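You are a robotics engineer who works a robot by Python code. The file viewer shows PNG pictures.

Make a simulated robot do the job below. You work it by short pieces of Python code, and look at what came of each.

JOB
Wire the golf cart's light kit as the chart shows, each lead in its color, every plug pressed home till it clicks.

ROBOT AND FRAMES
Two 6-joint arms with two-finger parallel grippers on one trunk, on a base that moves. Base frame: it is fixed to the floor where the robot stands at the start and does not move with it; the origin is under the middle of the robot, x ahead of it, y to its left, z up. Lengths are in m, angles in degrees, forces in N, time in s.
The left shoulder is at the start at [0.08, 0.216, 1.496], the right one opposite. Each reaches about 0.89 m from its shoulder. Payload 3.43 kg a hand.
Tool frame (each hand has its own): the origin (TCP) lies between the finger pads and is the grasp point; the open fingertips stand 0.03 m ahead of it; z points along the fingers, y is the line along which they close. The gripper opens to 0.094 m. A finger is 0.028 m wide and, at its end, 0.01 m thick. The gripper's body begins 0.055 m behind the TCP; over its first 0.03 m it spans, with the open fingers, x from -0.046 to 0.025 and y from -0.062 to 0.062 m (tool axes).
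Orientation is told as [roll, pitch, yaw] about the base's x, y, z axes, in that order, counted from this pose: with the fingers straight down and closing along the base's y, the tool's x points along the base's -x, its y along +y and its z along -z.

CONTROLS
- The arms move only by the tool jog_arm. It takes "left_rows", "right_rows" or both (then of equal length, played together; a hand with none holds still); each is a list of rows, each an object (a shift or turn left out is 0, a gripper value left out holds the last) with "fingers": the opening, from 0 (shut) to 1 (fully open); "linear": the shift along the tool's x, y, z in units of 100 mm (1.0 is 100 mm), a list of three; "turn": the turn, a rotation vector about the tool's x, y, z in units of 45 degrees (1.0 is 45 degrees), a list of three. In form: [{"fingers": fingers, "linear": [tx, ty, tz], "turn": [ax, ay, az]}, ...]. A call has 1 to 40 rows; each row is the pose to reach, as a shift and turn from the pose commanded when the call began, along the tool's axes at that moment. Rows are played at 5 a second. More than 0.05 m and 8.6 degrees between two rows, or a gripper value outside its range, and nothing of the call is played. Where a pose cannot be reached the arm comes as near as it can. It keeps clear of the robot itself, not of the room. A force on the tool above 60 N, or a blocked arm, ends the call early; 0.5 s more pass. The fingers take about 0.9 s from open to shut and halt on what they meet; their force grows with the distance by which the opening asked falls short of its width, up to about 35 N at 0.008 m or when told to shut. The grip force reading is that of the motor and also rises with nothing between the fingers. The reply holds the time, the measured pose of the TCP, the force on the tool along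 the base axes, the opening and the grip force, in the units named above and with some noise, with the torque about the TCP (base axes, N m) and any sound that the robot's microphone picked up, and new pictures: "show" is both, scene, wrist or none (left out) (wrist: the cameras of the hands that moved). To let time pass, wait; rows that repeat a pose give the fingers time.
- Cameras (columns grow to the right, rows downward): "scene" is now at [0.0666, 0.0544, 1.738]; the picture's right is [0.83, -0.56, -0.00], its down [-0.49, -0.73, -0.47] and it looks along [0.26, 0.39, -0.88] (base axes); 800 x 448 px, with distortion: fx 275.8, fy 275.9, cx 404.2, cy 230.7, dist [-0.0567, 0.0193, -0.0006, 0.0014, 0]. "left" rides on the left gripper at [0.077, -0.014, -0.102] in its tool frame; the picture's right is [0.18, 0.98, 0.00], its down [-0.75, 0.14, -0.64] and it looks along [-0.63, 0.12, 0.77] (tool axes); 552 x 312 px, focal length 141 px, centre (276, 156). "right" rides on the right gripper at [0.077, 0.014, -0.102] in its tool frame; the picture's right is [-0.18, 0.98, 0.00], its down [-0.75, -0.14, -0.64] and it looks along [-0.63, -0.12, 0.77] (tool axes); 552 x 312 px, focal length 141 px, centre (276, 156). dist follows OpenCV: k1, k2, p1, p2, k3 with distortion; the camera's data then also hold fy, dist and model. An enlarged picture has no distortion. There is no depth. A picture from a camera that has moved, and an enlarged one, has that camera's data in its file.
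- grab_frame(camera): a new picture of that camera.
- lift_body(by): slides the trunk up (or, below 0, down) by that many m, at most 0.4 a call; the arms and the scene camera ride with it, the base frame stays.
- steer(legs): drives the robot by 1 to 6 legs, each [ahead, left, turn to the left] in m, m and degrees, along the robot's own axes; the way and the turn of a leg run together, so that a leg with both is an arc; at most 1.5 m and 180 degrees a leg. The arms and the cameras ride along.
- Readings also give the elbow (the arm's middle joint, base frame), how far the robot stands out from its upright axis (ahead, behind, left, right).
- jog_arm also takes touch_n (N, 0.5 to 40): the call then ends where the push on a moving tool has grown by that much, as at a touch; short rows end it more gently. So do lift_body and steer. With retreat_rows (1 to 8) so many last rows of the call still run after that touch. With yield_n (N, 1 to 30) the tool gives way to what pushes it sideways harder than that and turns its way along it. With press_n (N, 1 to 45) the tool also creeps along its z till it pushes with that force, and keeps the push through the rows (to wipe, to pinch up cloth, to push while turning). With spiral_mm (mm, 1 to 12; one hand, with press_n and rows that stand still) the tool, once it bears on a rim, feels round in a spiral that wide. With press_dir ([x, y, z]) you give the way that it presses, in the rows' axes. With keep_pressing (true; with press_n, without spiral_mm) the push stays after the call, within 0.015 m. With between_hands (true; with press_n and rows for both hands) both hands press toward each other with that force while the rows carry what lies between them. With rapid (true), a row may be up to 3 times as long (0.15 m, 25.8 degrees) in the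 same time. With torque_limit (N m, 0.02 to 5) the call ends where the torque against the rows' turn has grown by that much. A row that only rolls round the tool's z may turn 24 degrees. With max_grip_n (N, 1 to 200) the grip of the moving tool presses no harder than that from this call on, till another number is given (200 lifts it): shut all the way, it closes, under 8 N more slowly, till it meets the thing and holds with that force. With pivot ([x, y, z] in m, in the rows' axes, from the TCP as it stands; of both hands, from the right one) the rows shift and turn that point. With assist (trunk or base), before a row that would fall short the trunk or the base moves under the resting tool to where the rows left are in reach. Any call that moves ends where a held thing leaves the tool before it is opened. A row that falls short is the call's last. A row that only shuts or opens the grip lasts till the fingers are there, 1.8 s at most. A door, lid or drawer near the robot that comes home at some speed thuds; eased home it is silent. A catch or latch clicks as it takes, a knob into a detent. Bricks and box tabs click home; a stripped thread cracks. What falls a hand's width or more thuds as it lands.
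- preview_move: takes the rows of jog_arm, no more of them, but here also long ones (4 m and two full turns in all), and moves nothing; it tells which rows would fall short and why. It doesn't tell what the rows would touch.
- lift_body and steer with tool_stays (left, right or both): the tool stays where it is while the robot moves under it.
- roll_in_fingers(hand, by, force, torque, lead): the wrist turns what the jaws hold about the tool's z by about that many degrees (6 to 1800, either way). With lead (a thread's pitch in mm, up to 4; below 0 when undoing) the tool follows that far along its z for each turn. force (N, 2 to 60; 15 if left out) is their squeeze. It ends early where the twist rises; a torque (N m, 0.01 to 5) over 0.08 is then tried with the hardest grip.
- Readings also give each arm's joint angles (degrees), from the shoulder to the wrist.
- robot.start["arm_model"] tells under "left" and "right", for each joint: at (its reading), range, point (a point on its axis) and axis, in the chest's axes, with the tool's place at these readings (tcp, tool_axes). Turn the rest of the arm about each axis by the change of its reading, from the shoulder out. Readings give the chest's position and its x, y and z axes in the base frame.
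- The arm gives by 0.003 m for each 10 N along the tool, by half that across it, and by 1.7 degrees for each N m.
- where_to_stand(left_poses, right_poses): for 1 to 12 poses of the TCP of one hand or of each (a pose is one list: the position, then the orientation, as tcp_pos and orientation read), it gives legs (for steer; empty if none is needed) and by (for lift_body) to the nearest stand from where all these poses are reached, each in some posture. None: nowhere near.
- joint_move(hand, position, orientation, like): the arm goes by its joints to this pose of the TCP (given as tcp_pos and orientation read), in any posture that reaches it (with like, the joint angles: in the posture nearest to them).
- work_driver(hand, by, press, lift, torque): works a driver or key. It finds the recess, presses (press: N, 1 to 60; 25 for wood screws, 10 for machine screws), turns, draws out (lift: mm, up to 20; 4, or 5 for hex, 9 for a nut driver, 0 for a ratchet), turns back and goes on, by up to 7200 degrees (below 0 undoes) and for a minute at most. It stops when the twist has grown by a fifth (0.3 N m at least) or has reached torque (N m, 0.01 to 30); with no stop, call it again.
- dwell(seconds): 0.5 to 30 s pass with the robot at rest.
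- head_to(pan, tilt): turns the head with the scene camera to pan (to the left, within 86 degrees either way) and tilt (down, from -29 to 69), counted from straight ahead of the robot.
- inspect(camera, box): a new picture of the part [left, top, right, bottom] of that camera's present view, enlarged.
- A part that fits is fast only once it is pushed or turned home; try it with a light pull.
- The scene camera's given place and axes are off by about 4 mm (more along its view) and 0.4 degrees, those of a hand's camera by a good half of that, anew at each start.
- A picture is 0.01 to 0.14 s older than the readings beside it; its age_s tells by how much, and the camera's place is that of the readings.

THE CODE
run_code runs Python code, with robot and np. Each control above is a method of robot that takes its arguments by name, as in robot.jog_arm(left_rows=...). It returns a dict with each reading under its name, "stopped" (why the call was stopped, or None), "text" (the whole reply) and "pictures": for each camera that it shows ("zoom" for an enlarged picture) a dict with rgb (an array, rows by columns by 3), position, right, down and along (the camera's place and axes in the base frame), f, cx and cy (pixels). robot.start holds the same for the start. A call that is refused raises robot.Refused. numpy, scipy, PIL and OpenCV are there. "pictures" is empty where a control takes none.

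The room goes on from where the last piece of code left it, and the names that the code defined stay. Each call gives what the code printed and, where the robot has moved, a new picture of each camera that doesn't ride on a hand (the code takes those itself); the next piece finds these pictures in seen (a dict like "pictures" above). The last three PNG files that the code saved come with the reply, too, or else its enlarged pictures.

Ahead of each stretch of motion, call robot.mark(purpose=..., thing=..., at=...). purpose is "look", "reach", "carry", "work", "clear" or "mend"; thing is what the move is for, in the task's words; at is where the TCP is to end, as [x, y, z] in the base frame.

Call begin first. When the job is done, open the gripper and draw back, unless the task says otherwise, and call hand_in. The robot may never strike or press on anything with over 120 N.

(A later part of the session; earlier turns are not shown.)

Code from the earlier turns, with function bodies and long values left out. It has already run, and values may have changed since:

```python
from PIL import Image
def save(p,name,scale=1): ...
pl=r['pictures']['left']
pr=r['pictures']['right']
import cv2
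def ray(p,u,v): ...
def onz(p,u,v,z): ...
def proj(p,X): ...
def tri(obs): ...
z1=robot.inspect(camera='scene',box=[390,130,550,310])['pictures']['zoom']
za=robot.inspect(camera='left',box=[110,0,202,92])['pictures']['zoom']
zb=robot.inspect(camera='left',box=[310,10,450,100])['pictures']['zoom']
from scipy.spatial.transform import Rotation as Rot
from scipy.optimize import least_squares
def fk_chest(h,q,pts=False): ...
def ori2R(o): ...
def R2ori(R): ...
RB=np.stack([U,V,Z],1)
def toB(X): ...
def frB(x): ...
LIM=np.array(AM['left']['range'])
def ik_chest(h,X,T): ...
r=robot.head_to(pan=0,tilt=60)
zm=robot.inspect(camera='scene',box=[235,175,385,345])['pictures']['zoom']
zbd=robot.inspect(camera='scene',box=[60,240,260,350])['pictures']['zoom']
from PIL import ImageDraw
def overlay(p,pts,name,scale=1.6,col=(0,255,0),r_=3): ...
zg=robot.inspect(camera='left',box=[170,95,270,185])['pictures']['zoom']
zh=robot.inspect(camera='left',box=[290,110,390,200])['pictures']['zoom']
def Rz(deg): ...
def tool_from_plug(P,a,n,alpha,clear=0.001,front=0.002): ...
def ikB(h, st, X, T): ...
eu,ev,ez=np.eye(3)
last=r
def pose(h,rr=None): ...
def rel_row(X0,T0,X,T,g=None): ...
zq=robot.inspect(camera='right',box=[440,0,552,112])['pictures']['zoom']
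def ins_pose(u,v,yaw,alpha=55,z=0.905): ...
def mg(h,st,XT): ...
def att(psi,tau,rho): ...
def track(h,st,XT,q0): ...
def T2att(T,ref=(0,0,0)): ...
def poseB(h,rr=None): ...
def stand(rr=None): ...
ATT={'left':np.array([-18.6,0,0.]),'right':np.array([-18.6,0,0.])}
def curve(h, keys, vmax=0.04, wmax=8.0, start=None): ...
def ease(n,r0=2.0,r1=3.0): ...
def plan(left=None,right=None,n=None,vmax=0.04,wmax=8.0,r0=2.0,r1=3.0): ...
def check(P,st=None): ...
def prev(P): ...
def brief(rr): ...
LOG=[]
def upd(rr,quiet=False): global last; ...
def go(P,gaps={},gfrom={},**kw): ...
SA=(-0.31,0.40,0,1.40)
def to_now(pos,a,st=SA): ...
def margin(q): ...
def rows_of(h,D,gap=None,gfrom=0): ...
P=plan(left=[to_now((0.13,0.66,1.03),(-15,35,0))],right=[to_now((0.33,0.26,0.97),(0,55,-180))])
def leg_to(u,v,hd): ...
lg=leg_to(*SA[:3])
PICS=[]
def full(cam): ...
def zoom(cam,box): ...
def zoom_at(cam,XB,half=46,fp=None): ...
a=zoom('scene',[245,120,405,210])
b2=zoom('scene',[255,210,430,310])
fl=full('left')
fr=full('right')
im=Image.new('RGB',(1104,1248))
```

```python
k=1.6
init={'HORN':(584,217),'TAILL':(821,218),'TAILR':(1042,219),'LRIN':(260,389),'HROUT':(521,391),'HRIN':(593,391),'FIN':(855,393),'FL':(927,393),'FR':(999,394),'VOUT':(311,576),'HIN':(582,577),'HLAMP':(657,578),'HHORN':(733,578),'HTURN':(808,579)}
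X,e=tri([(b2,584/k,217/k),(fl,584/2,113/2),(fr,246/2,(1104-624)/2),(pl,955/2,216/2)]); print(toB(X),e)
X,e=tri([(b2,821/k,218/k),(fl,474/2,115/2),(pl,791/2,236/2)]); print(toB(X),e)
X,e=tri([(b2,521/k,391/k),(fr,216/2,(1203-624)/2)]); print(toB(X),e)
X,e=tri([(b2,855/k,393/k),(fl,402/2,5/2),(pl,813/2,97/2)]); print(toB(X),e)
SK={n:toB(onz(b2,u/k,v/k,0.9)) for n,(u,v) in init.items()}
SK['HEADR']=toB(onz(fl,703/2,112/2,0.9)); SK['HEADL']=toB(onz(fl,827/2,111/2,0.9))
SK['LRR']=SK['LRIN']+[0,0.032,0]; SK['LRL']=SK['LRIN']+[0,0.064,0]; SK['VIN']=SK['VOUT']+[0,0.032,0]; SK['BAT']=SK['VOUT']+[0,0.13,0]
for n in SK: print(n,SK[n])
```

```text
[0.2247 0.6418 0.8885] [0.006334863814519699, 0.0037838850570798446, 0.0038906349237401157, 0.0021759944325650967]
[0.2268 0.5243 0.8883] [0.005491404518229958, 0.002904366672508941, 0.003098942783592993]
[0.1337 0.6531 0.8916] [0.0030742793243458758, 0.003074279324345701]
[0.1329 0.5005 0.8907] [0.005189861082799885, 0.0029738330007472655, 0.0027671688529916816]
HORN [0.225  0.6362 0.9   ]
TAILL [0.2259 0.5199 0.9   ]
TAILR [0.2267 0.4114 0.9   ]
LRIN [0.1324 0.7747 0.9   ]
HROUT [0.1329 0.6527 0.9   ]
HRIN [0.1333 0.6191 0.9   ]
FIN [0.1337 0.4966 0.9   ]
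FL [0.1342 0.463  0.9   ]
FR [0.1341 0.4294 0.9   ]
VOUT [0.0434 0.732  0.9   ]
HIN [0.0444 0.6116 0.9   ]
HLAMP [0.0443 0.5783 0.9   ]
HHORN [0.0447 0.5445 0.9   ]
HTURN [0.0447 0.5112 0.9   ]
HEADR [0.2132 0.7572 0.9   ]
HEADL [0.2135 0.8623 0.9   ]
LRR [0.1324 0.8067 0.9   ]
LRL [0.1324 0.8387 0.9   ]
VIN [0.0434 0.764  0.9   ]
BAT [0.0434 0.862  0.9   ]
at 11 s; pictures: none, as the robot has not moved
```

```python
for n in SK:
    if n in init: SK[n]=toB(onz(b2,init[n][0]/k,init[n][1]/k,0.889))-[0.005,0,0]
SK['HEADR']=toB(onz(fl,703/2,112/2,0.889)); SK['HEADL']=toB(onz(fl,827/2,111/2,0.889))
SK['LRR']=SK['LRIN']+[0,0.034,0]; SK['LRL']=SK['LRIN']+[0,0.068,0]; SK['VIN']=SK['VOUT']+[0,0.034,0]; SK['BAT']=SK['VOUT']+[0,0.135,0]
CAL={c:np.zeros(6) for c in ('scene','left','right')}   # shift (m) and turn (rad) in the camera's own axes
def cpose(p,cal=None):
    c=(cal or CAL)[p['cam']]; Rc=np.stack([p['right'],p['down'],p['along']],1)
    u_,_,vt=np.linalg.svd(Rc); Rc=u_@vt
    return toB(np.array(p['position'])+Rc@c[:3]),RB.T@Rc@Rot.from_rotvec(c[3:]).as_matrix()
def pj(p,XB,cal=None):
    o,Rc=cpose(p,cal); c=(np.atleast_2d(XB)-o)@Rc
    uv=np.stack([p['f']*c[:,0]/c[:,2]+p['cx'],p['f']*c[:,1]/c[:,2]+p['cy']],1)
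    uv[c[:,2]<0.005]=-9999
    return uv if np.ndim(XB)>1 else uv[0]
def rayB(p,u,v):
    o,Rc=cpose(p); d=Rc@np.array([(u-p['cx'])/p['f'],(v-p['cy'])/p['f'],1]); return o,d/np.linalg.norm(d)
def onzB(p,u,v,z):
    o,d=rayB(p,u,v); return o+d*(z-o[2])/d[2]
def triB(obs):
    A=np.zeros((3,3));b=np.zeros(3);R=[]
    for p,u,v in obs:
        o,d=rayB(p,u,v);M=np.eye(3)-np.outer(d,d);A+=M;b+=M@o;R.append((o,M))
    X=np.linalg.solve(A,b); return X,np.array([np.linalg.norm(M@(X-o)) for o,M in R])
def rect(p,c,half,res):
    n=int(round(half/res)); g=np.arange(-n,n+1)*res
    du,dv=np.meshgrid(-g,-g,indexing='ij')   # rows: toward the robot, columns: to the right
    uv=pj(p,np.stack([c[0]+du.ravel(),c[1]+dv.ravel(),np.full(du.size,c[2])],1)).reshape(2*n+1,2*n+1,2).astype(np.float32)
    im=cv2.remap(np.asarray(p['rgb']).astype(np.uint8),uv[...,0],uv[...,1],cv2.INTER_CUBIC,borderValue=(0,0,0))
    H,W=p['rgb'].shape[:2]; ok=(uv[...,0]>0)&(uv[...,0]<W-1)&(uv[...,1]>0)&(uv[...,1]<H-1)
    return im,ok
RO,RI=0.0084,0.0036
def find_sock(p,c,srch=0.010,res=0.0002):
    im,ok=rect(p,c,srch+0.0105,res); g=im.astype(np.float32).min(2)
    m=int(round(0.0105/res)); yy,xx=np.mgrid[-m:m+1,-m:m+1]*res; rr=np.hypot(xx,yy)
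    t=(np.clip((RO-rr)/0.0004+.5,0,1)*np.clip((rr-RI)/0.0004+.5,0,1)).astype(np.float32)
    s=cv2.matchTemplate(g,t,cv2.TM_CCOEFF_NORMED); i,j=np.unravel_index(np.argmax(s),s.shape)
    if i in (0,s.shape[0]-1) or j in (0,s.shape[1]-1): return None
    if not ok[i+8:i+2*m-7,j+8:j+2*m-7].all(): return None
    di=0.5*(s[i-1,j]-s[i+1,j])/(s[i-1,j]-2*s[i,j]+s[i+1,j]); dj=0.5*(s[i,j-1]-s[i,j+1])/(s[i,j-1]-2*s[i,j]+s[i,j+1])
    n=(s.shape[0]-1)/2; X=np.array([c[0]-(i+di-n)*res,c[1]-(j+dj-n)*res,c[2]])
    return X,float(s[i,j])
OBS=[]; USED=set()
def harvest(p,srch=0.010,thr=0.78,verbose=True):
    out=[]; H,W=p['rgb'].shape[:2]
    for n,c in SK.items():
        if n in USED: continue
        u,v=pj(p,c)
        if not(0<u<W and 0<v<H): continue
        f=find_sock(p,c,srch)
        if f and f[1]>thr:
            OBS.append((p,n,pj(p,f[0]),f[1])); out.append((n,np.round((f[0]-c)[:2]*1000,1).tolist(),round(f[1],2)))
    if verbose: print(p['cam'],p.get('id'),out)
def survey(cam,names,half=60,**kw):
    fp=full(cam); H,W=fp['rgb'].shape[:2]
    for n in names:
        c=np.mean([SK[x] for x in n.split('+')],0); u,v=proj(fp,frB(c))
        if 0<u<W and 0<v<H and (frB(c)-fp['position'])@fp['along']>0: harvest(zoom_at(cam,c,half,fp),**kw)
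for p,cam,t in ((zb,'left',0),(zh,'left',0),(zbd,'scene',1.6)): p['cam']=cam; p['t']=t; p['id']=None; harvest(p,0.014)
harvest(b2,0.014)
survey('left',['TAILR+TAILL','HORN+HEADR','HEADL','FL'],srch=0.014)
survey('right',['HEADR+HEADL','HORN','LRR','HRIN'],srch=0.014)
Image.fromarray(rect(zb,SK['FL'],0.05,0.0002)[0]).save('a.png')
```

```text
left None [('FIN', [-2.2, 4.9], 0.97), ('FL', [-2.6, 5.1], 0.97), ('FR', [-2.5, 5.2], 0.97)]
left None [('TAILL', [-3.0, 4.2], 0.97), ('TAILR', [-4.1, 4.4], 0.8)]
scene None [('HORN', [0.9, -4.1], 0.96), ('TAILL', [0.9, -3.4], 0.96), ('FIN', [1.5, -3.3], 0.97), ('FL', [1.2, -2.9], 0.8), ('HTURN', [1.7, -3.8], 0.96)]
scene 1 [('HORN', [4.9, 0.1], 0.97), ('TAILL', [4.8, -0.1], 0.96), ('TAILR', [4.7, -0.4], 0.97), ('LRIN', [4.7, -0.0], 0.97), ('HROUT', [5.0, -0.1], 0.97), ('HRIN', [4.8, -0.0], 0.97), ('FIN', [5.0, 0.0], 0.97), ('FL', [4.8, 0.0], 0.97), ('FR', [5.1, 0.1], 0.97), ('HIN', [4.7, 0.0], 0.97), ('HLAMP', [4.9, -0.2], 0.97), ('HHORN', [4.7, 0.0], 0.97), ('HTURN', [4.9, -0.2], 0.97)]
left 3 [('TAILL', [-3.8, 5.3], 0.97), ('TAILR', [-4.6, 5.9], 0.97)]
left 4 [('HORN', [-2.9, 4.8], 0.97), ('HEADR', [0.9, 0.7], 0.97)]
left 5 [('HEADL', [0.6, 0.9], 0.97)]
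left 6 [('TAILR', [-4.6, 6.0], 0.97)]
right 7 [('HEADR', [0.7, -10.8], 0.92), ('HEADL', [0.0, -13.6], 0.91)]
right 8 [('HORN', [-2.7, -4.3], 0.93), ('TAILL', [-3.3, -1.9], 0.83), ('HEADR', [0.7, -10.8], 0.92)]
right 9 [('LRIN', [-0.5, -7.7], 0.92), ('HROUT', [-0.9, -4.7], 0.93), ('LRR', [-0.5, -8.7], 0.91), ('LRL', [-0.6, -9.7], 0.9)]
right 10 [('HROUT', [-0.9, -4.8], 0.94), ('HRIN', [-1.3, -3.9], 0.94)]
at 11 s; pictures: a.png
```

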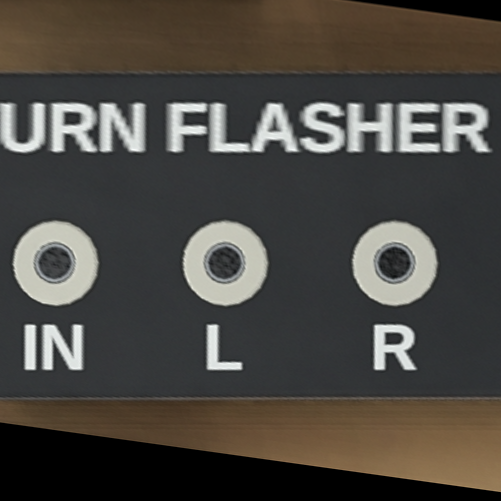

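```python
from scipy.sparse import lil_matrix
STANDT=[0,10.0]   # times at which a new stand begins
def bundle(verbose=True):
    names=sorted({o[1] for o in OBS}); ni={n:i for i,n in enumerate(names)}; cams=['scene','left','right']
    grp=sorted({(o[0]['cam'],o[0]['t']) for o in OBS}); gi={g:i for i,g in enumerate(grp)}; ns=len(STANDT)
    oi=np.array([ni[o[1]] for o in OBS]); ci=np.array([cams.index(o[0]['cam']) for o in OBS]); og=np.array([gi[(o[0]['cam'],o[0]['t'])] for o in OBS])
    si=np.array([np.searchsorted(STANDT,o[0]['t'],'right')-1 for o in OBS])
    zero={c:np.zeros(6) for c in cams}; PP=[cpose(o[0],zero) for o in OBS]; O=np.array([p[0] for p in PP]); Rc=np.array([p[1] for p in PP])
    xy=np.array([[(o[2][0]-o[0]['cx'])/o[0]['f'],(o[2][1]-o[0]['cy'])/o[0]['f']] for o in OBS]); sg=np.array([0.5/o[0]['f']*(1+ (0.97-min(o[3],0.97))*15)*np.sqrt(1+(np.linalg.norm(x))**2) for o,x in zip(OBS,xy)])
    N=len(names); x0=np.r_[np.array([SK[n] for n in names]).ravel(),np.concatenate([CAL[c] for c in cams]),np.zeros(6*len(grp)),np.zeros(3*ns)]
    pr=np.r_[[.003,.003,.006],[.006]*3,([.002,.002,.003]+[.0035]*3)*2]
    def res(x):
        S=x[:3*N].reshape(N,3); c=x[3*N:3*N+18].reshape(3,6); g=x[3*N+18:-3*ns].reshape(-1,6); s=x[-3*ns:].reshape(ns,3)
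        X=S[oi].copy(); d=s[si]; X[:,0]+=d[:,0]-d[:,2]*(X[:,1]-0.6); X[:,1]+=d[:,1]+d[:,2]*(X[:,0]-0.13)
        e=c[ci]+g[og]; q=np.einsum('nji,nj->ni',Rc,X-O)-e[:,:3]; q=Rot.from_rotvec(-e[:,3:]).apply(q)
        r1=((q[:,:2]/q[:,2:]-xy)/sg[:,None]).ravel()
        sp=np.tile([.002,.002,.003],(ns,1)); sp[-1]=1e-5
        return np.r_[r1,c.ravel()/pr,(g/np.array([.0002]*3+[.0006]*3)).ravel(),(s/sp).ravel(),(S[:,2]-S[:,2].mean())/0.0002]
    so=least_squares(res,x0,loss='soft_l1',f_scale=2.0,x_scale=1e-3,max_nfev=30); x=so.x
    cov=np.sqrt(np.diag(np.linalg.inv(so.jac.T@so.jac)))
    for n in names: SK[n]=x[3*ni[n]:3*ni[n]+3].copy()
    for i,c in enumerate(cams): CAL[c]=x[3*N+6*i:3*N+6*i+6].copy()
    if verbose:
        print('obs',len(OBS),'rms',np.sqrt(np.mean(so.fun[:2*len(OBS)]**2)).round(2),'z',np.mean([SK[n][2] for n in names]).round(4),'sd socket mm',np.round(cov[:3*N].reshape(N,3).mean(0)*1000,2),'stand',np.round(x[-3*ns:]*1000,1))
        for i,c in enumerate(cams): print(' ',c,np.round(CAL[c][:3]*1000,2),np.round(np.degrees(CAL[c][3:]),2),'sd',np.round(cov[3*N+6*i:3*N+6*i+3]*1000,2))
        g=x[3*N+18:-3*ns].reshape(-1,6); print('  pose noise mm/deg',np.round(np.sqrt((g[:,:3]**2).mean())*1000,2),np.round(np.degrees(np.sqrt((g[:,3:]**2).mean())),3))
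bundle()
robot.mark(purpose='reach',thing='first pink lead',at=frB([0.325,0.251,0.97]).tolist())
upd(robot.lift_body(by=-0.095))
b3=zoom('scene',[235,190,430,300]); harvest(b3)
survey('left',['TAILR+TAILL','HORN+HEADR','HEADL','FL'])
survey('right',['HEADR+HEADL','HORN','LRR','HRIN'])
bundle()
for n in SK: print(n,SK[n])
fr=full('right'); zp=zoom_at('right',[0.40,0.26,0.86],46,fr); save(zp,'a.png',2); save(b3,'b.png',1.6)
```

```text
obs 40 rms 0.09 z 0.8883 sd socket mm [1.74 1.76 1.67] stand [-0.1  0.5 -0.4  0.  -0.   0. ]
  scene [-0.81  1.33 -0.8 ] [-0.4  -0.18  0.16] sd [2.26 2.7  2.98]
  left [-1.04 -0.16 -0.4 ] [-0.    0.01 -0.15] sd [1.65 1.51 1.49]
  right [-0.57 -1.01 -2.13] [-0.02 -0.19  0.11] sd [1.65 1.77 2.17]
  pose noise mm/deg 0.01 0.003
t 12.4 stopped None stand [-0.3158  0.3837  0.56    1.4006]
  left [0.12   0.6477 1.0309] [-14.2  35.    0.1] F [-0.9  1.  -0.9] gap 0.0502 0.2 q [16.8, -8.9, 0.0, 136.0, 17.6, -96.0, -25.0]
  right [0.326  0.2503 0.9712] [   0.4   55.  -180. ] F [-0.2  0.6 -0.3] gap 0.0261 0.0 q [-11.0, 7.3, 0.0, 97.1, -11.8, -50.5, -166.0]
scene 11 [('HORN', [0.0, 0.3], 0.97), ('TAILL', [0.0, 0.3], 0.97), ('TAILR', [0.2, 0.2], 0.97), ('HROUT', [0.0, 0.3], 0.97), ('HRIN', [0.0, 0.3], 0.97), ('FIN', [0.1, 0.2], 0.97), ('FL', [0.1, 0.2], 0.97), ('FR', [0.1, 0.2], 0.97), ('HIN', [0.0, 0.3], 0.97), ('HLAMP', [0.0, 0.3], 0.97), ('HHORN', [0.1, 0.2], 0.97), ('HTURN', [0.0, 0.3], 0.97)]
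left 12 [('TAILL', [-2.5, 2.9], 0.97), ('TAILR', [-2.6, 4.1], 0.96)]
left 13 [('HORN', [-2.3, 1.9], 0.97), ('HEADR', [-2.2, 1.2], 0.97)]
left 14 [('HEADL', [-2.1, 0.8], 0.97)]
left 15 [('FIN', [-1.5, 3.0], 0.97), ('FL', [-1.6, 3.3], 0.97), ('FR', [-1.5, 3.7], 0.96)]
right 16 [('HORN', [2.1, -0.5], 0.91)]
obs 61 rms 0.24 z 0.8865 sd socket mm [1.52 1.65 1.45] stand [-0.2  1.1 -0.5  0.  -0.   0. ]
  scene [-0.79  1.41 -1.77] [-0.31 -0.18  0.17] sd [2.06 2.37 2.62]
  left [-0.75  1.28  1.26] [ 0.12  0.07 -0.11] sd [1.54 1.4  1.35]
  right [ 0.14 -1.88 -1.48] [ 0.16 -0.25  0.17] sd [1.57 1.72 1.89]
  pose noise mm/deg 0.12 0.024
HORN [0.2256 0.6442 0.8865]
TAILL [0.2258 0.5257 0.8865]
TAILR [0.2261 0.4153 0.8865]
LRIN [0.1318 0.7852 0.8865]
HROUT [0.1321 0.6609 0.8865]
HRIN [0.1322 0.6268 0.8865]
FIN [0.1326 0.5024 0.8866]
FL [0.1327 0.4683 0.8866]
FR [0.1328 0.4341 0.8865]
VOUT [0.0418 0.7365 0.889 ]
HIN [0.0419 0.6195 0.8865]
HLAMP [0.0421 0.5854 0.8865]
HHORN [0.0422 0.5513 0.8865]
HTURN [0.0423 0.5171 0.8865]
HEADR [0.2253 0.7628 0.8866]
HEADL [0.2252 0.8735 0.8865]
LRR [0.1319 0.819  0.8865]
LRL [0.1319 0.853  0.8865]
VIN [0.0418 0.7705 0.889 ]
BAT [0.0418 0.8715 0.889 ]
at 12 s; pictures: scene, a.png, b.png
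```

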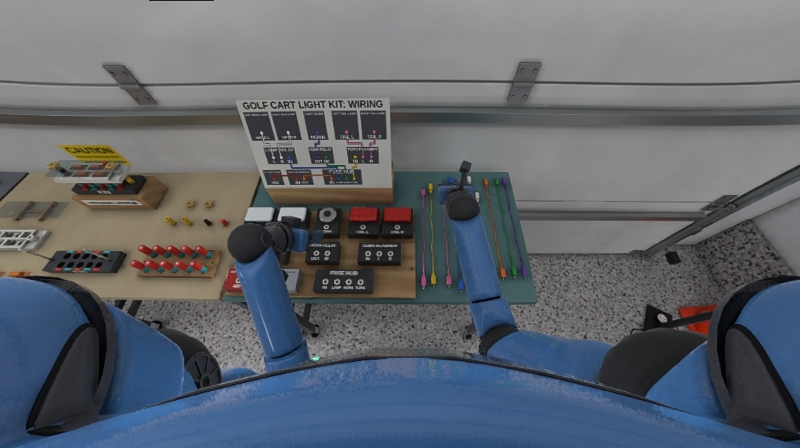

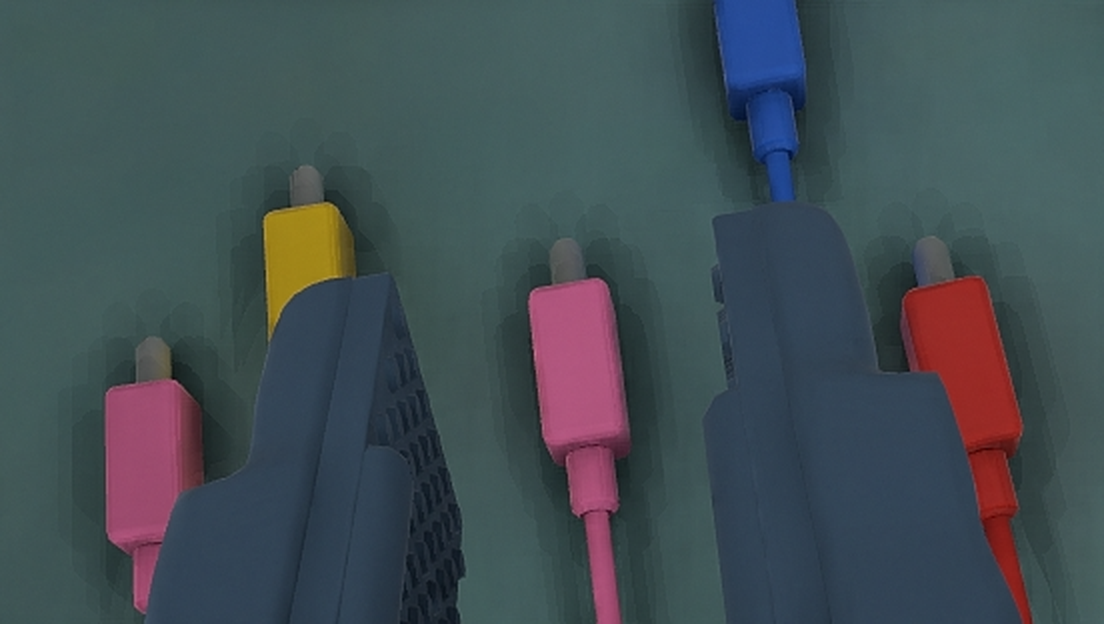

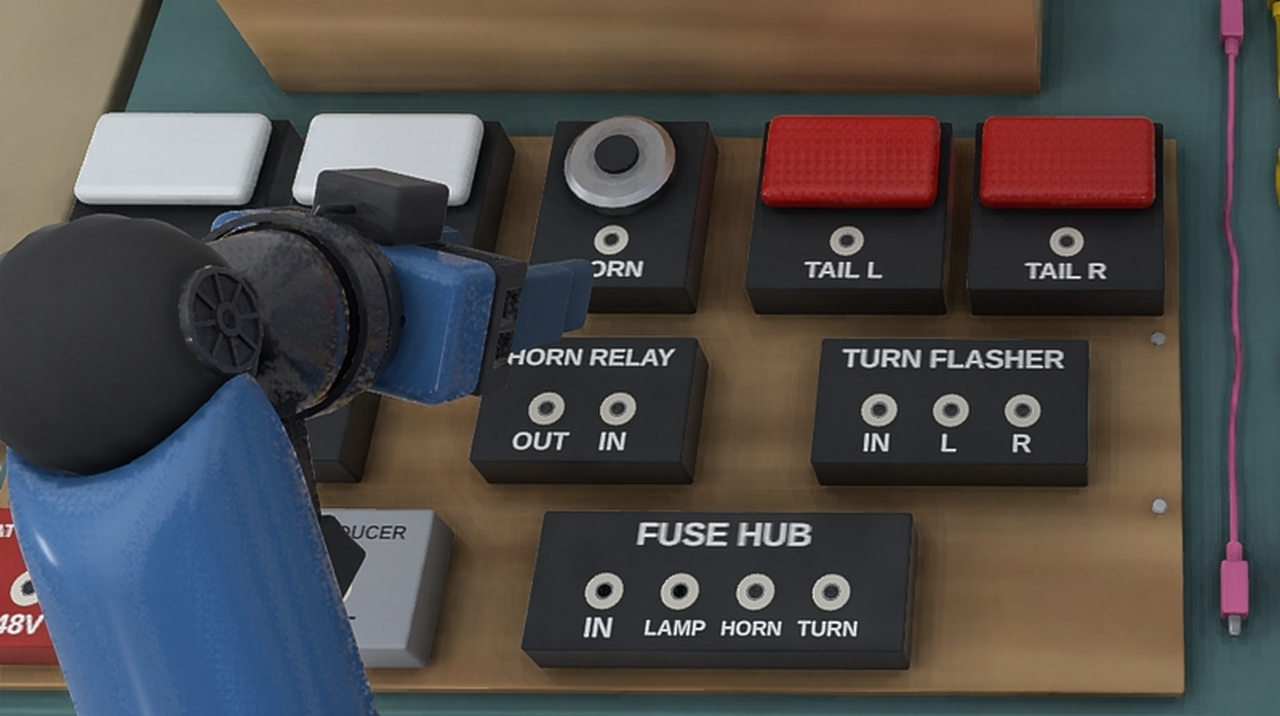

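```python
from scipy.spatial import ConvexHull
from scipy.ndimage import map_coordinates, gaussian_filter
DIM=dict(L=0.024,W=0.012,r=0.001,pl=0.011,pr=0.0025,bl=0.010,br=0.0035)
_s=np.array([[np.cos(t)*np.cos(e),np.sin(t)*np.cos(e),np.sin(e)] for t in np.radians(np.arange(0,360,22.5)) for e in np.radians(np.arange(-67.5,68,22.5))]+[[0,0,1],[0,0,-1]])
_c=np.array([[0,np.cos(t),np.sin(t)] for t in np.radians(np.arange(0,360,15))]); _k=np.array([[i,j,l] for i in(-1,1) for j in(-1,1) for l in(-1,1)])
def parts(D):   # plug axes: x along the pin, y across the fingers, z toward the hand
    body=(_k*np.array([D['L']/2-D['r'],D['W']/2-D['r'],D.get('H',D['W'])/2-D['r']]))[:,None]+_s[None]*D['r']
    pin=np.r_[_c*D['pr']+[D['L']/2,0,0],_s*D['pr']+[D['L']/2+D['pl']-D['pr'],0,0]]
    boot=np.r_[_c*D['br']+[-D['L']/2,0,0],_c*D['br']+[-D['L']/2-D['bl'],0,0]]
    return [body.reshape(-1,3),pin,boot]
def lab(p):
    if 'lab' not in p: p['lab']=gaussian_filter(cv2.cvtColor(np.asarray(p['rgb']).astype(np.float32)/255,cv2.COLOR_RGB2Lab),(0.7,0.7,0))
    return p['lab']
def samp(p,uv):
    L=lab(p); return np.stack([map_coordinates(L[...,i],[uv[...,1],uv[...,0]],order=1,mode='nearest') for i in range(3)],-1)
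def sil(p,X,R,D,occ=(),step=0.001):
    PP=parts(D); UV=[pj(p,X+q@R.T) for q in PP]; Hs=[ConvexHull(u) for u in UV]; out=[]
    sc=p['f']/((X-cpose(p)[0])@cpose(p)[1][:,2]); Hh,Ww=p['rgb'].shape[:2]
    for pi,(u,H) in enumerate(zip(UV,Hs)):
        v=H.vertices; e=np.roll(v,-1); ln=np.linalg.norm(u[e]-u[v],axis=1); cs=np.r_[0,np.cumsum(ln)]
        for s in np.arange(0,cs[-1],step*sc):
            j=np.searchsorted(cs,s,'right')-1; t=(s-cs[j])/ln[j]; q=u[v[j]]*(1-t)+u[e[j]]*t; d=(u[e[j]]-u[v[j]])/ln[j]; nr=np.array([d[1],-d[0]])
            if any((H2.equations[:,:2]@q+H2.equations[:,2]).max()<0.0007*sc for i2,H2 in enumerate(Hs) if i2!=pi): continue
            if any((H2.equations[:,:2]@q+H2.equations[:,2]).max()<0.0003*sc for H2 in occ): continue
            if not(3<q[0]<Ww-3 and 3<q[1]<Hh-3): continue
            out.append((pi,v[j],e[j],t,q,nr))
    return out,sc
def edges(p,X,R,D,rad,occ=(),white=False):
    S,sc=sil(p,X,R,D,occ)
    if not S: return []
    q=np.array([s[4] for s in S]); nr=np.array([s[5] for s in S]); r_=max(rad*sc,2.0); ts=np.linspace(-r_,r_,41); dl=max(1.2,0.00025*sc)
    A=samp(p,q[:,None]+(ts[None,:,None]-dl)*nr[:,None]); B=samp(p,q[:,None]+(ts[None,:,None]+dl)*nr[:,None])
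    c0=p.get('c0'); c0=np.median(samp(p,pj(p,X+(_k*[0.006,0.002,0.002])@R.T)),0) if c0 is None else c0; out=[]
    for i,s in enumerate(S):
        if s[0]==1: g=np.linalg.norm((A[i]-B[i])*[1,1.5,1.5],axis=1)
        elif white: g=(np.log(A[i,:,0]+3)-np.log(B[i,:,0]+3))*30*(B[i,:,0]<0.62*c0[0])
        else: dch=c0[1:]/np.linalg.norm(c0[1:]); g=(A[i,:,1:]-B[i,:,1:])@dch
        w=g*np.exp(-0.5*(ts/r_)**2); j=int(np.argmax(w))
        if g[j]<5 or j in(0,40): continue
        den=g[j-1]-2*g[j]+g[j+1]; t=ts[j]+(np.clip(0.5*(g[j-1]-g[j+1])/den,-1,1)*(ts[1]-ts[0]) if den<0 else 0)
        out.append((s[0],s[1],s[2],s[3],q[i]+t*nr[i],nr[i],sc))
    return out
def eres(p,X,R,PP,E):
    if not E: return np.zeros(0)
    Q=np.array([PP[e[0]][e[1]]*(1-e[3])+PP[e[0]][e[2]]*e[3] for e in E]); uv=pj(p,X+Q@R.T)
    return ((uv-np.array([e[4] for e in E]))*np.array([e[5] for e in E])).sum(1)
def draw(p,poses,D=None,scale=2,occ=(),pts=()):
    im=Image.fromarray(np.asarray(p['rgb']).astype(np.uint8)); im=im.resize((int(im.width*scale),int(im.height*scale)),Image.LANCZOS); d=ImageDraw.Draw(im)
    for X,R in poses:
        for s in sil(p,X,R,D or DIM,occ)[0]:
            u,v=(s[4]+.5)*scale-.5; d.ellipse([u-1,v-1,u+1,v+1],fill=(0,255,255))
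    for X in pts:
        u,v=(pj(p,X)+.5)*scale-.5; d.line([u-5,v,u+5,v],fill=(255,255,0)); d.line([u,v-5,u,v+5],fill=(255,255,0))
    return im
def sheet(ims,name,cols=1):
    w=max(i.width for i in ims); h=max(i.height for i in ims); S=Image.new('RGB',(w*cols,h*((len(ims)+cols-1)//cols)))
    for j,i in enumerate(ims): S.paste(i,((j%cols)*w,(j//cols)*h))
    S.save(name)
for p,cam,t in ((za,'left',0),(zm,'scene',1.6),(z1,'scene',0),(zq,'right',1.6)): p['cam']=cam; p['t']=t
for nm,ob in {'pink1 far':[(zp,576/2,368/2),(zm,490/1.6,190/1.6),(zq,545/2,568/2)],'red near':[(za,515/2,212/2),(zm,622/1.6,486/1.6),(z1,304,288)],'pink2 far':[(zp,153/2,466/2),(zm,415/1.6,216/1.6),(zq,753/2,480/2),(b3,1231/1.6,15/1.6)][:3],'orange near':[(za,160/2,370/2),(zm,733/1.6,438/1.6),(z1,364,318)]}.items():
    print(nm,*triB(ob))
```

```text
pink1 far [0.3923 0.2587 0.8594] [0.0016 0.0013 0.0005]
red near [0.0729 0.1853 0.8572] [0.0015 0.0011 0.0009]
pink2 far [0.3878 0.3261 0.8586] [0.0016 0.0026 0.0016]
orange near [0.0857 0.0929 0.856 ] [0.0018 0.0002 0.002 ]
at 12 s; pictures: none, as the robot has not moved
```

```python
def matpose(u,v,yaw,zt,D):
    R=Rz(yaw); return np.array([u,v,zt+D.get('H',D['W'])/2]),R
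items=[('pink1 far',[0.3923,0.2587,0],[zp,zm,zq]),('red near',[0.0729,0.1853,180],[za,zm]),('orange near',[0.0857,0.0929,180],[za,zm]),('pink2 far',[0.3878,0.3261,0],[zm,zq])]
keys=['L','W','H','pl','pr','bl','br']; D=dict(DIM,H=0.012)
x=np.r_[[D[k_] for k_ in keys],0.851,np.concatenate([[a[0],a[1],a[2]/1000] for _,a,_ in items]),np.zeros(2*10)]
def unpack(x):
    D_=dict(D); D_.update(dict(zip(keys,x[:7]))); out=[]; j=0
    for i,(nm,_,ps) in enumerate(items):
        X,R=matpose(x[8+3*i],x[9+3*i],x[10+3*i]*1000,x[7],D_)
        for p in ps:
            o=x[20+2*j:22+2*j]; out.append((p,X+cpose(p)[1][:,:2]@o,R)); j+=1
    return D_,out
for rad in (0.004,0.003,0.002,0.0015,0.001,0.001):
    D_,L_=unpack(x); EE=[edges(p,X,R,D_,rad) for p,X,R in L_]
    def res(x):
        D_,L_=unpack(x); PP=parts(D_)
        return np.concatenate([eres(p,X,R,PP,E) for (p,X,R),E in zip(L_,EE)]+[x[20:]/0.0007])
    so=least_squares(res,x,loss='soft_l1',f_scale=0.5,x_scale=1e-3); x=so.x
print(dict(zip(keys,np.round(x[:7]*1000,2))),'mat',x[7],x[8:20].reshape(4,3)*[1,1,1000],np.round(x[20:]*1000,1),np.std(so.fun))
D_,L_=unpack(x)
sheet([draw(zp,[(X,R) for p,X,R in L_ if p is zp],D_),draw(za,[(X,R) for p,X,R in L_ if p is za],D_)],'a.png')
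```

```text
{'L': np.float64(25.07), 'W': np.float64(11.91), 'H': np.float64(11.28), 'pl': np.float64(9.39), 'pr': np.float64(2.35), 'bl': np.float64(9.55), 'br': np.float64(3.47)} mat 0.8519736000615196 [[  0.3933   0.259    0.1124]
 [  0.0724   0.1853 184.2637]
 [  0.0846   0.0936 181.3605]
 [  0.3877   0.3272  -1.4759]] [ 1.2 -0.8 -0.3  0.8  0.3  0.3  1.2 -0.3  0.9  0.   2.2 -0.5  0.9 -0.1 -0.   0.7  0.   1.   0.   0. ] 0.4449720598495596
at 12 s; pictures: a.png
```

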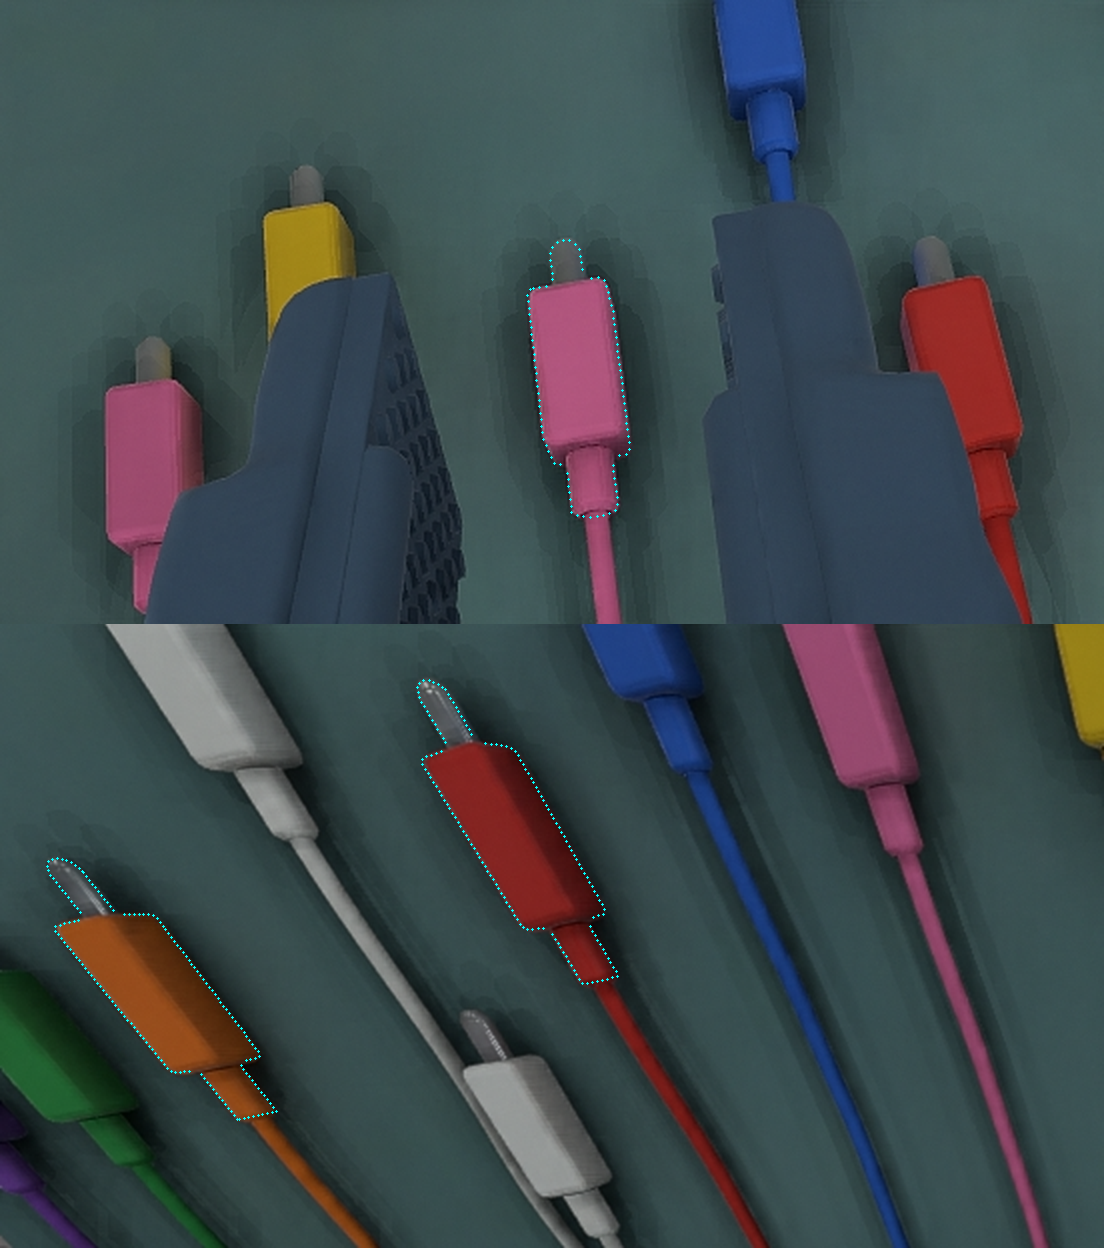

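```python
DIM.update(L=0.0252,W=0.012,H=0.0116,pl=0.0096,pr=0.0024,bl=0.0097,br=0.0035); PL=0.0252; PW=0.012; ZT=0.8515
zg['cam']='left'; zg['t']=1.6; zg['rd']=r; zh['rd']=r
FOBS=[(zg,-1,(636/2-.25,112/2-.25)),(zh,1,(446/2-.25,125/2-.25)),(zp,1,(713/2-.25,215/2-.25)),(zp,-1,(388/2-.25,274/2-.25))]
FC=np.array([0.014,0.0,0.03])
def bundle(verbose=True):
    global FC
    names=sorted({o[1] for o in OBS}); ni={n:i for i,n in enumerate(names)}; cams=['scene','left','right']
    grp=sorted({(o[0]['cam'],o[0]['t']) for o in OBS}); gi={g:i for i,g in enumerate(grp)}; ns=len(STANDT)
    oi=np.array([ni[o[1]] for o in OBS]); ci=np.array([cams.index(o[0]['cam']) for o in OBS]); og=np.array([gi[(o[0]['cam'],o[0]['t'])] for o in OBS])
    si=np.array([np.searchsorted(STANDT,o[0]['t'],'right')-1 for o in OBS])
    zero={c:np.zeros(6) for c in cams}; PP=[cpose(o[0],zero) for o in OBS]; O=np.array([p[0] for p in PP]); Rc=np.array([p[1] for p in PP])
    xy=np.array([[(o[2][0]-o[0]['cx'])/o[0]['f'],(o[2][1]-o[0]['cy'])/o[0]['f']] for o in OBS]); sg=np.array([0.4/o[0]['f']*(1+ (0.97-min(o[3],0.97))*15)*np.sqrt(1+(np.linalg.norm(x))**2) for o,x in zip(OBS,xy)])
    FP=[(p,)+poseB(p['cam'],p['rd'])+(s,p['rd'][p['cam']+'_finger_gap'],np.array(uv)) for p,s,uv in FOBS]
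    N=len(names); G=len(grp); x0=np.r_[np.array([SK[n] for n in names]).ravel(),np.concatenate([CAL[c] for c in cams]),np.zeros(6*G),np.zeros(3*ns),FC]
    i1=3*N; i2=i1+18; i3=i2+6*G; i4=i3+3*ns
    pr=np.r_[[.003,.003,.006],[.006]*3,([.002,.002,.003]+[.0035]*3)*2]
    def res(x):
        S=x[:i1].reshape(N,3); c=x[i1:i2].reshape(3,6); g=x[i2:i3].reshape(-1,6); s=x[i3:i4].reshape(ns,3); fc=x[i4:]
        X=S[oi].copy(); d=s[si]; X[:,0]+=d[:,0]-d[:,2]*(X[:,1]-0.6); X[:,1]+=d[:,1]+d[:,2]*(X[:,0]-0.13)
        e=c[ci]+g[og]; q=np.einsum('nji,nj->ni',Rc,X-O)-e[:,:3]; q=Rot.from_rotvec(-e[:,3:]).apply(q)
        r1=((q[:,:2]/q[:,2:]-xy)/sg[:,None]).ravel()
        sp=np.tile([.002,.002,.003],(ns,1)); sp[-1]=1e-5
        cal=dict(zip(cams,c)); r2=[(pj(p,Xh+Th@np.array([fc[0],sn*(gp/2+fc[1]),fc[2]]),cal)-uv)/1.2 for p,Xh,Th,sn,gp,uv in FP]
        return np.r_[r1,np.concatenate(r2),(fc-[0.014,0,0.03])/[.0007,.001,.0007],c.ravel()/pr,(g/np.array([.0002]*3+[.0006]*3)).ravel(),(s/sp).ravel(),(S[:,2]-S[:,2].mean())/0.0002]
    so=least_squares(res,x0,loss='soft_l1',f_scale=2.0,x_scale=1e-3,max_nfev=25); x=so.x
    cov=np.sqrt(np.diag(np.linalg.inv(so.jac.T@so.jac))); FC=x[i4:].copy()
    for n in names: SK[n]=x[3*ni[n]:3*ni[n]+3].copy()
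    for i,c in enumerate(cams): CAL[c]=x[i1+6*i:i1+6*i+6].copy()
    if verbose:
        print('obs',len(OBS),'rms',np.sqrt(np.mean(so.fun[:2*len(OBS)]**2)).round(2),'z',np.mean([SK[n][2] for n in names]).round(4),'sd socket mm',np.round(cov[:i1].reshape(N,3).mean(0)*1000,2),'stand',np.round(x[i3:i4]*1000,1),'FC',FC,np.round(so.fun[2*len(OBS):2*len(OBS)+2*len(FP)],1))
        for i,c in enumerate(cams): print(' ',c,np.round(CAL[c][:3]*1000,2),np.round(np.degrees(CAL[c][3:]),2),'sd',np.round(cov[i1+6*i:i1+6*i+3]*1000,2))
        g=x[i2:i3].reshape(-1,6); print('  pose noise mm/deg',np.round(np.sqrt((g[:,:3]**2).mean())*1000,2),np.round(np.degrees(np.sqrt((g[:,3:]**2).mean())),3))
bundle()
def finger_hulls(p,h,rd=None):
    rd=rd or p['rd']; X,T=poseB(h,rd); g=rd[h+'_finger_gap']/2; out=[]
    for s in (1,-1):
        for zs,ys in (((0.0305,0.008),(g+0.0003,g+0.0105)),((0.011,-0.055),(g+0.0003,g+0.019))):
            uv=pj(p,np.array([X+T@np.array([x_,s*y_,z_]) for x_ in(-0.0143,0.0143) for y_ in ys for z_ in zs]))
            if (uv>-9000).all(): out.append(ConvexHull(uv))
    return out
def fit_mat(p,u,v,yaw,white=False,rads=(0.004,0.003,0.002,0.001,0.001),occ=None):
    occ=finger_hulls(p,'right') if occ is None else occ; x=np.array([u,v,yaw/1000]); PP=parts(DIM)
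    for rad in rads:
        E=edges(p,*matpose(x[0],x[1],x[2]*1000,ZT,DIM),DIM,rad,occ,white)
        so=least_squares(lambda x:eres(p,*matpose(x[0],x[1],x[2]*1000,ZT,DIM),PP,E),x,loss='soft_l1',f_scale=0.7,x_scale=1e-3); x=so.x
    print('plug',x*[1,1,1000],'n',len(E),'rms',np.std(so.fun).round(2)); return matpose(x[0],x[1],x[2]*1000,ZT,DIM)
Xg,Rg=fit_mat(zp,0.3933,0.259,0)
Xp,Tp=tool_from_plug(Xg,Rg[:,0],ez,55); print(Xp,T2att(Tp,(0,55,-180)))
print(toB(np.array(last['right_elbow'])))
```

```text
obs 61 rms 0.24 z 0.8876 sd socket mm [0.97 0.7  0.92] stand [-0.   0.4 -0.4  0.  -0.   0. ] FC [0.0141 0.0009 0.03  ] [-0.1  0.4 -0.  -0.4 -0.1  0.5 -0.1 -0.6]
  scene [-1.02  0.73 -1.31] [-0.28 -0.22  0.16] sd [1.84 2.18 2.03]
  left [-0.42  2.21  1.49] [ 0.08  0.13 -0.12] sd [0.41 0.68 0.91]
  right [-1.27 -2.19 -1.22] [ 0.17 -0.32  0.14] sd [0.34 0.85 1.62]
  pose noise mm/deg 0.13 0.025
plug [0.3947 0.2595 0.1876] n 97 rms 0.41
[0.3727 0.2594 0.881 ] [   0.1876   55.     -180.    ]
[-0.1493  0.1877  1.0448]
at 12 s; pictures: none, as the robot has not moved
```

```python
ap=T2att(Tp,(0,55,-180))
robot.mark(purpose='reach',thing='first pink lead, far plug',at=frB(Xp).tolist())
P=plan(right=[(Xp+[-0.008,0,0.03],ap),(Xp+[0,0,0.006],ap)],vmax=0.022); check(P); go(P)
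zp2=zoom_at('right',Xg,46); Xg,Rg=fit_mat(zp2,Xg[0],Xg[1],0,rads=(0.002,0.001,0.001))
sheet([draw(zp2,[(Xg,Rg)],occ=finger_hulls(zp2,'right'))],'a.png')
```

```text
right 7 rows; margin 6.6 max step 5.7 end [ -11.   16.    0.   71.  -17.  -33. -159.]
t 14.3 stopped None stand [-0.3157  0.3837  0.56    1.4005]
  left [0.1204 0.647  1.0294] [-14.2  35.    0.1] F [ 0.  -0.5 -0.2] gap 0.0502 0.1 q [16.8, -9.0, 0.0, 136.0, 17.6, -95.9, -25.0]
  right [0.372  0.2574 0.8863] [   0.4   55.  -180. ] F [0.1 0.6 0.5] gap 0.0261 0.0 q [-10.8, 15.3, 0.0, 71.3, -16.4, -33.1, -159.8]
  > right joints allow a turn about the tool's z of: [330.0, -10.0]
plug [0.3938 0.2588 0.3614] n 95 rms 0.98
at 14 s; pictures: scene, a.png
```

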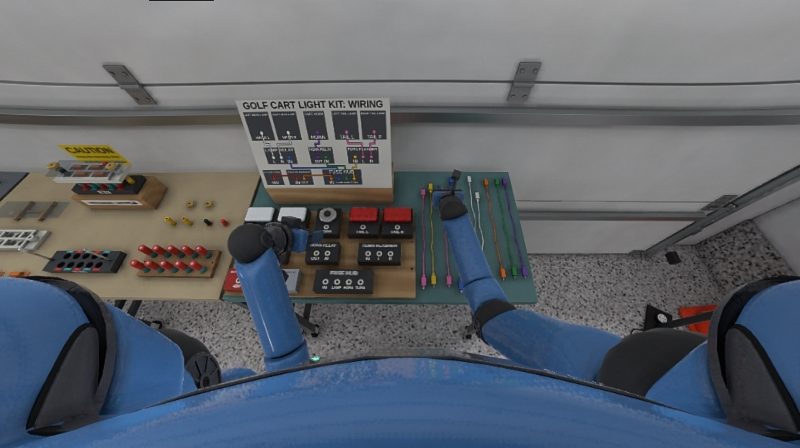

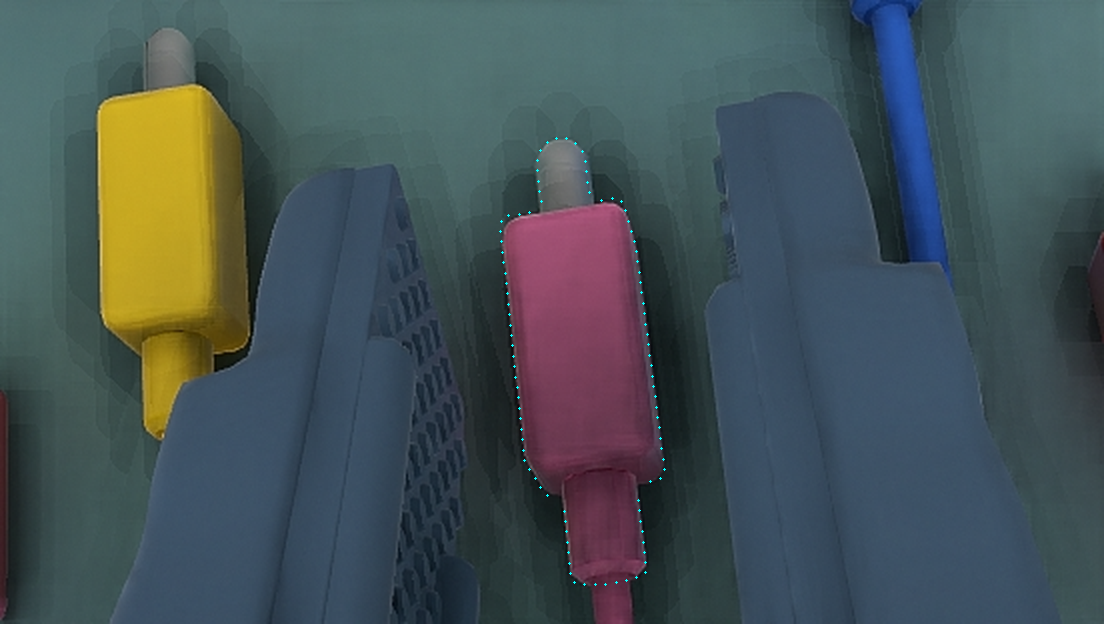

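```python
for p in PICS:
    if p['cam']!='scene':
        X,T=pose(p['cam'],p['rd']); print(p['id'],p['cam'],p['t'],np.round(T.T@(p['position']-X)*1000,1),p['position'],p['age_s'])
for l in LOG: print(l['time_s'],l['robot x, y, heading'],l['chest position'],l['chest axes'][2],l['left_tcp_pos'],l['left_orientation'],l['left_elbow'])
for i in range(3): print(full('left')['position'],full('right')['position'])
```

```text
3 left 10.7 [  76.8  -15.  -103.1] [0.1444 0.7674 1.1653] 0.02
4 left 10.7 [  76.8  -15.  -103.1] [0.1444 0.7674 1.1653] 0.02
5 left 10.7 [  76.8  -15.  -103.1] [0.1444 0.7674 1.1653] 0.02
6 left 10.7 [  76.8  -15.  -103.1] [0.1444 0.7674 1.1653] 0.02
7 right 10.7 [  76.4   13.7 -101.4] [0.553  0.4546 1.1873] 0.031
8 right 10.7 [  76.4   13.7 -101.4] [0.553  0.4546 1.1873] 0.031
9 right 10.7 [  76.4   13.7 -101.4] [0.553  0.4546 1.1873] 0.031
10 right 10.7 [  76.4   13.7 -101.4] [0.553  0.4546 1.1873] 0.031
12 left 12.4 [  77.4  -14.6 -102.5] [0.1444 0.7672 1.0704] 0.048
13 left 12.4 [  77.4  -14.6 -102.5] [0.1444 0.7672 1.0704] 0.048
14 left 12.4 [  77.4  -14.6 -102.5] [0.1444 0.7672 1.0704] 0.048
15 left 12.4 [  77.4  -14.6 -102.5] [0.1444 0.7672 1.0704] 0.048
16 right 12.4 [  77.    13.9 -100.4] [0.5553 0.4539 1.0919] 0.024
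17 right 12.4 [  77.    13.9 -100.4] [0.5553 0.4539 1.0919] 0.024
18 right 14.3 [  76.2   14.6 -100.2] [0.5965 0.4744 1.0062] 0.018
7.3 [-0.0019, -0.0004, -0.1] [0.0008, -0.0, 1.4958] [0.0001, 0.0, 1.0] [0.4395, 0.2588, 1.1256] [0.1, -35.0, -15.0] [0.0609, 0.2091, 1.1327]
10.7 [-0.0625, 0.3998, 19.0] [-0.0641, 0.4028, 1.4955] [-0.0002, 0.0011, 1.0] [0.2651, 0.7913, 1.1251] [0.1, -35.1, 4.1] [-0.0749, 0.6169, 1.1292]
12.4 [-0.0624, 0.3996, 19.0] [-0.0642, 0.402, 1.4006] [0.0001, 0.0001, 1.0] [0.2652, 0.7907, 1.0309] [0.1, -35.0, 4.1] [-0.0747, 0.6184, 1.0366]
14.3 [-0.0624, 0.3996, 19.0] [-0.0641, 0.402, 1.4005] [0.0002, 0.0001, 1.0] [0.2658, 0.7902, 1.0294] [0.1, -35.0, 4.1] [-0.0747, 0.6184, 1.0366]
[0.1442 0.7672 1.0699] [0.5965 0.4744 1.0062]
[0.1442 0.7672 1.0699] [0.5965 0.4744 1.0062]
[0.1442 0.7672 1.0699] [0.5965 0.4744 1.0062]
at 14 s; pictures: none, as the robot has not moved
```

```python
def camR(p):
    u_,_,vt=np.linalg.svd(np.stack([p['right'],p['down'],p['along']],1)); return u_@vt
pl['cam']='left'; pl['rd']=robot.start; pr['cam']='right'; pr['rd']=robot.start
cl=full('left'); cl['rd']=last
MOUNT={}
for h,ps in (('left',[pl,PICS[3],PICS[12],cl]),('right',[pr,PICS[7],PICS[16],PICS[18]])):
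    Rs=Rot.from_matrix([ori2R(p['rd'][h+'_orientation']).T@camR(p) for p in ps]); Rm=Rs.mean()
    offs=np.array([(camR(p)@Rm.as_matrix().T).T@(p['position']-np.array(p['rd'][h+'_tcp_pos'])) for p in ps])
    print(h,Rm.as_matrix(),np.degrees((Rm.inv()*Rs).magnitude()),offs*1000)
    MOUNT[h]=(np.array([0.077,-0.0142 if h=='left' else 0.0142,-0.102]),Rm.as_matrix())
def hand_of(p):
    off,Rm=MOUNT[p['cam']]; T=camR(p)@Rm.T; return np.array(p['position'])-T@off,T
def pose(h,rr=None):
    rr=rr or last
    if h+'_cp' in rr: return rr[h+'_cp']
    return np.array(rr[h+'_tcp_pos'],float),ori2R(rr[h+'_orientation'])
def upd(rr,quiet=False):
    global last
    for h in ('left','right'): rr[h+'_cp']=hand_of(dict(robot.grab_frame(camera=h)['pictures'][h],cam=h))
    last=rr; LOG.append({k:v for k,v in rr.items() if k!='pictures'})
    for h in ('left','right'): ATT[h]=T2att(poseB(h)[1],ATT[h])
    if not quiet: brief(rr)
    return rr
for p in PICS+[zg,zh]:
    if p['cam']!='scene': p['rd'][p['cam']+'_cp']=hand_of(p)
upd(last)
FOBS+=[(zp2,1,(717/2-.25,106/2-.25)),(zp2,-1,(393/2-.25,165/2-.25))]
bundle()
def fit_mat_z(p,u,v,yaw):
    occ=finger_hulls(p,'right'); x=np.array([u,v,yaw/1000,ZT]); PP=parts(DIM)
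    for rad in (0.002,0.001,0.001):
        E=edges(p,*matpose(x[0],x[1],x[2]*1000,x[3],DIM),DIM,rad,occ)
        so=least_squares(lambda x:eres(p,*matpose(x[0],x[1],x[2]*1000,x[3],DIM),PP,E),x,loss='soft_l1',f_scale=0.7,x_scale=1e-3); x=so.x
    print('plug',x*[1,1,1000,1],np.std(so.fun).round(2))
fit_mat_z(zp,0.394,0.259,0); fit_mat_z(zp2,0.394,0.259,0)
```

```text
left [[ 0.1848 -0.7538 -0.6306]
 [ 0.9828  0.1419  0.1185]
 [ 0.0001 -0.6416  0.767 ]] [0.1087 0.1209 0.0619 0.0599] [[  78.2953  -16.2153 -103.0012]
 [  76.8479  -15.2045 -103.0483]
 [  77.4429  -14.5901 -102.4444]
 [  77.5397  -14.0459 -103.6635]]
right [[-0.1833 -0.7534 -0.6316]
 [ 0.9831 -0.1403 -0.1179]
 [ 0.0002 -0.6425  0.7663]] [0.1493 0.0987 0.0672 0.1187] [[  76.9566   14.2254 -101.1916]
 [  76.3119   13.8598 -101.3782]
 [  76.9412   14.013  -100.4723]
 [  76.2938   14.4828 -100.1787]]
t 14.3 stopped None stand [-0.3157  0.3837  0.56    1.4005]
  left [0.1191 0.6475 1.0305] [-14.2  35.    0.2] F [ 0.  -0.5 -0.2] gap 0.0502 0.1 q [16.8, -9.0, 0.0, 136.0, 17.6, -95.9, -25.0]
  right [0.3731 0.2571 0.8847] [   0.5   55.1 -179.9] F [0.1 0.6 0.5] gap 0.0261 0.0 q [-10.8, 15.3, 0.0, 71.3, -16.4, -33.1, -159.8]
  > right joints allow a turn about the tool's z of: [330.0, -10.0]
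obs 61 rms 0.28 z 0.8883 sd socket mm [0.97 0.71 0.94] stand [ 0.   0.1 -0.3 -0.  -0.   0. ] FC [0.0133 0.001  0.03  ] [-1.   0.3  0.3 -0.3  0.2  0.7  0.6 -0.7 -0.5  0.6 -0.5 -0.8]
  scene [-0.43  1.2  -1.98] [-0.29 -0.17  0.16] sd [1.83 2.2  2.03]
  left [-2.25  2.    0.44] [ 0.02  0.14 -0.13] sd [0.43 0.7  0.91]
  right [-1.27 -2.31 -1.27] [ 0.08 -0.33  0.02] sd [0.34 0.86 1.62]
  pose noise mm/deg 0.13 0.026
plug [0.3945 0.2597 0.3162 0.8514] 0.41
plug [0.3949 0.2592 0.4535 0.8486] 0.96
at 14 s; pictures: none, as the robot has not moved
```

```python
def line(h,d,n,a=None):
    X,T=poseB(h); a0=T2att(T,ATT[h]); a=a0 if a is None else np.array(a)
    return np.array([np.r_[X+np.array(d)*s,a0+(a-a0)*s] for s in np.linspace(0,1,n+1)[1:]])
Xg=np.array([0.3947,0.2593,0.856]); Xp,Tp=tool_from_plug(Xg,Rz(0.4)@eu,ez,55)
X,T=poseB('right'); d=Xp-X; a0=T2att(T,ATT['right'])
D=np.array([np.r_[X+np.array([d[0],d[1],0])*min(1,(i+1)/2)+[0,0,-0.0012*(i+1)],a0] for i in range(8)])
go({'right':D},touch_n=2.5)
```

```text
t 16.5 stopped stopped in row 8 (right hand): the force on the tool changed by as much as was asked; the commanded pose now lies on the row's line, as far along as the tool got stand [-0.3162  0.3836  0.56    1.4005]
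  left [0.1188 0.6474 1.0305] [-14.2  35.    0.2] F [-1.  -0.5  0. ] gap 0.0502 0.0 q [16.8, -9.0, 0.0, 136.0, 17.6, -95.9, -25.0]
  right [0.3725 0.2601 0.8775] [   0.5   55.2 -180. ] F [1.2 0.8 0.8] gap 0.0261 0.0 q [-11.2, 15.7, 0.0, 69.2, -17.8, -31.6, -158.2]
  > right joints allow a turn about the tool's z of: [330.0, -10.0]
  > stopped in row 8 (right hand): the force on the tool changed by as much as was asked; the commanded pose now lies on the row's line, as far along as the tool got
at 16 s; pictures: scene
```

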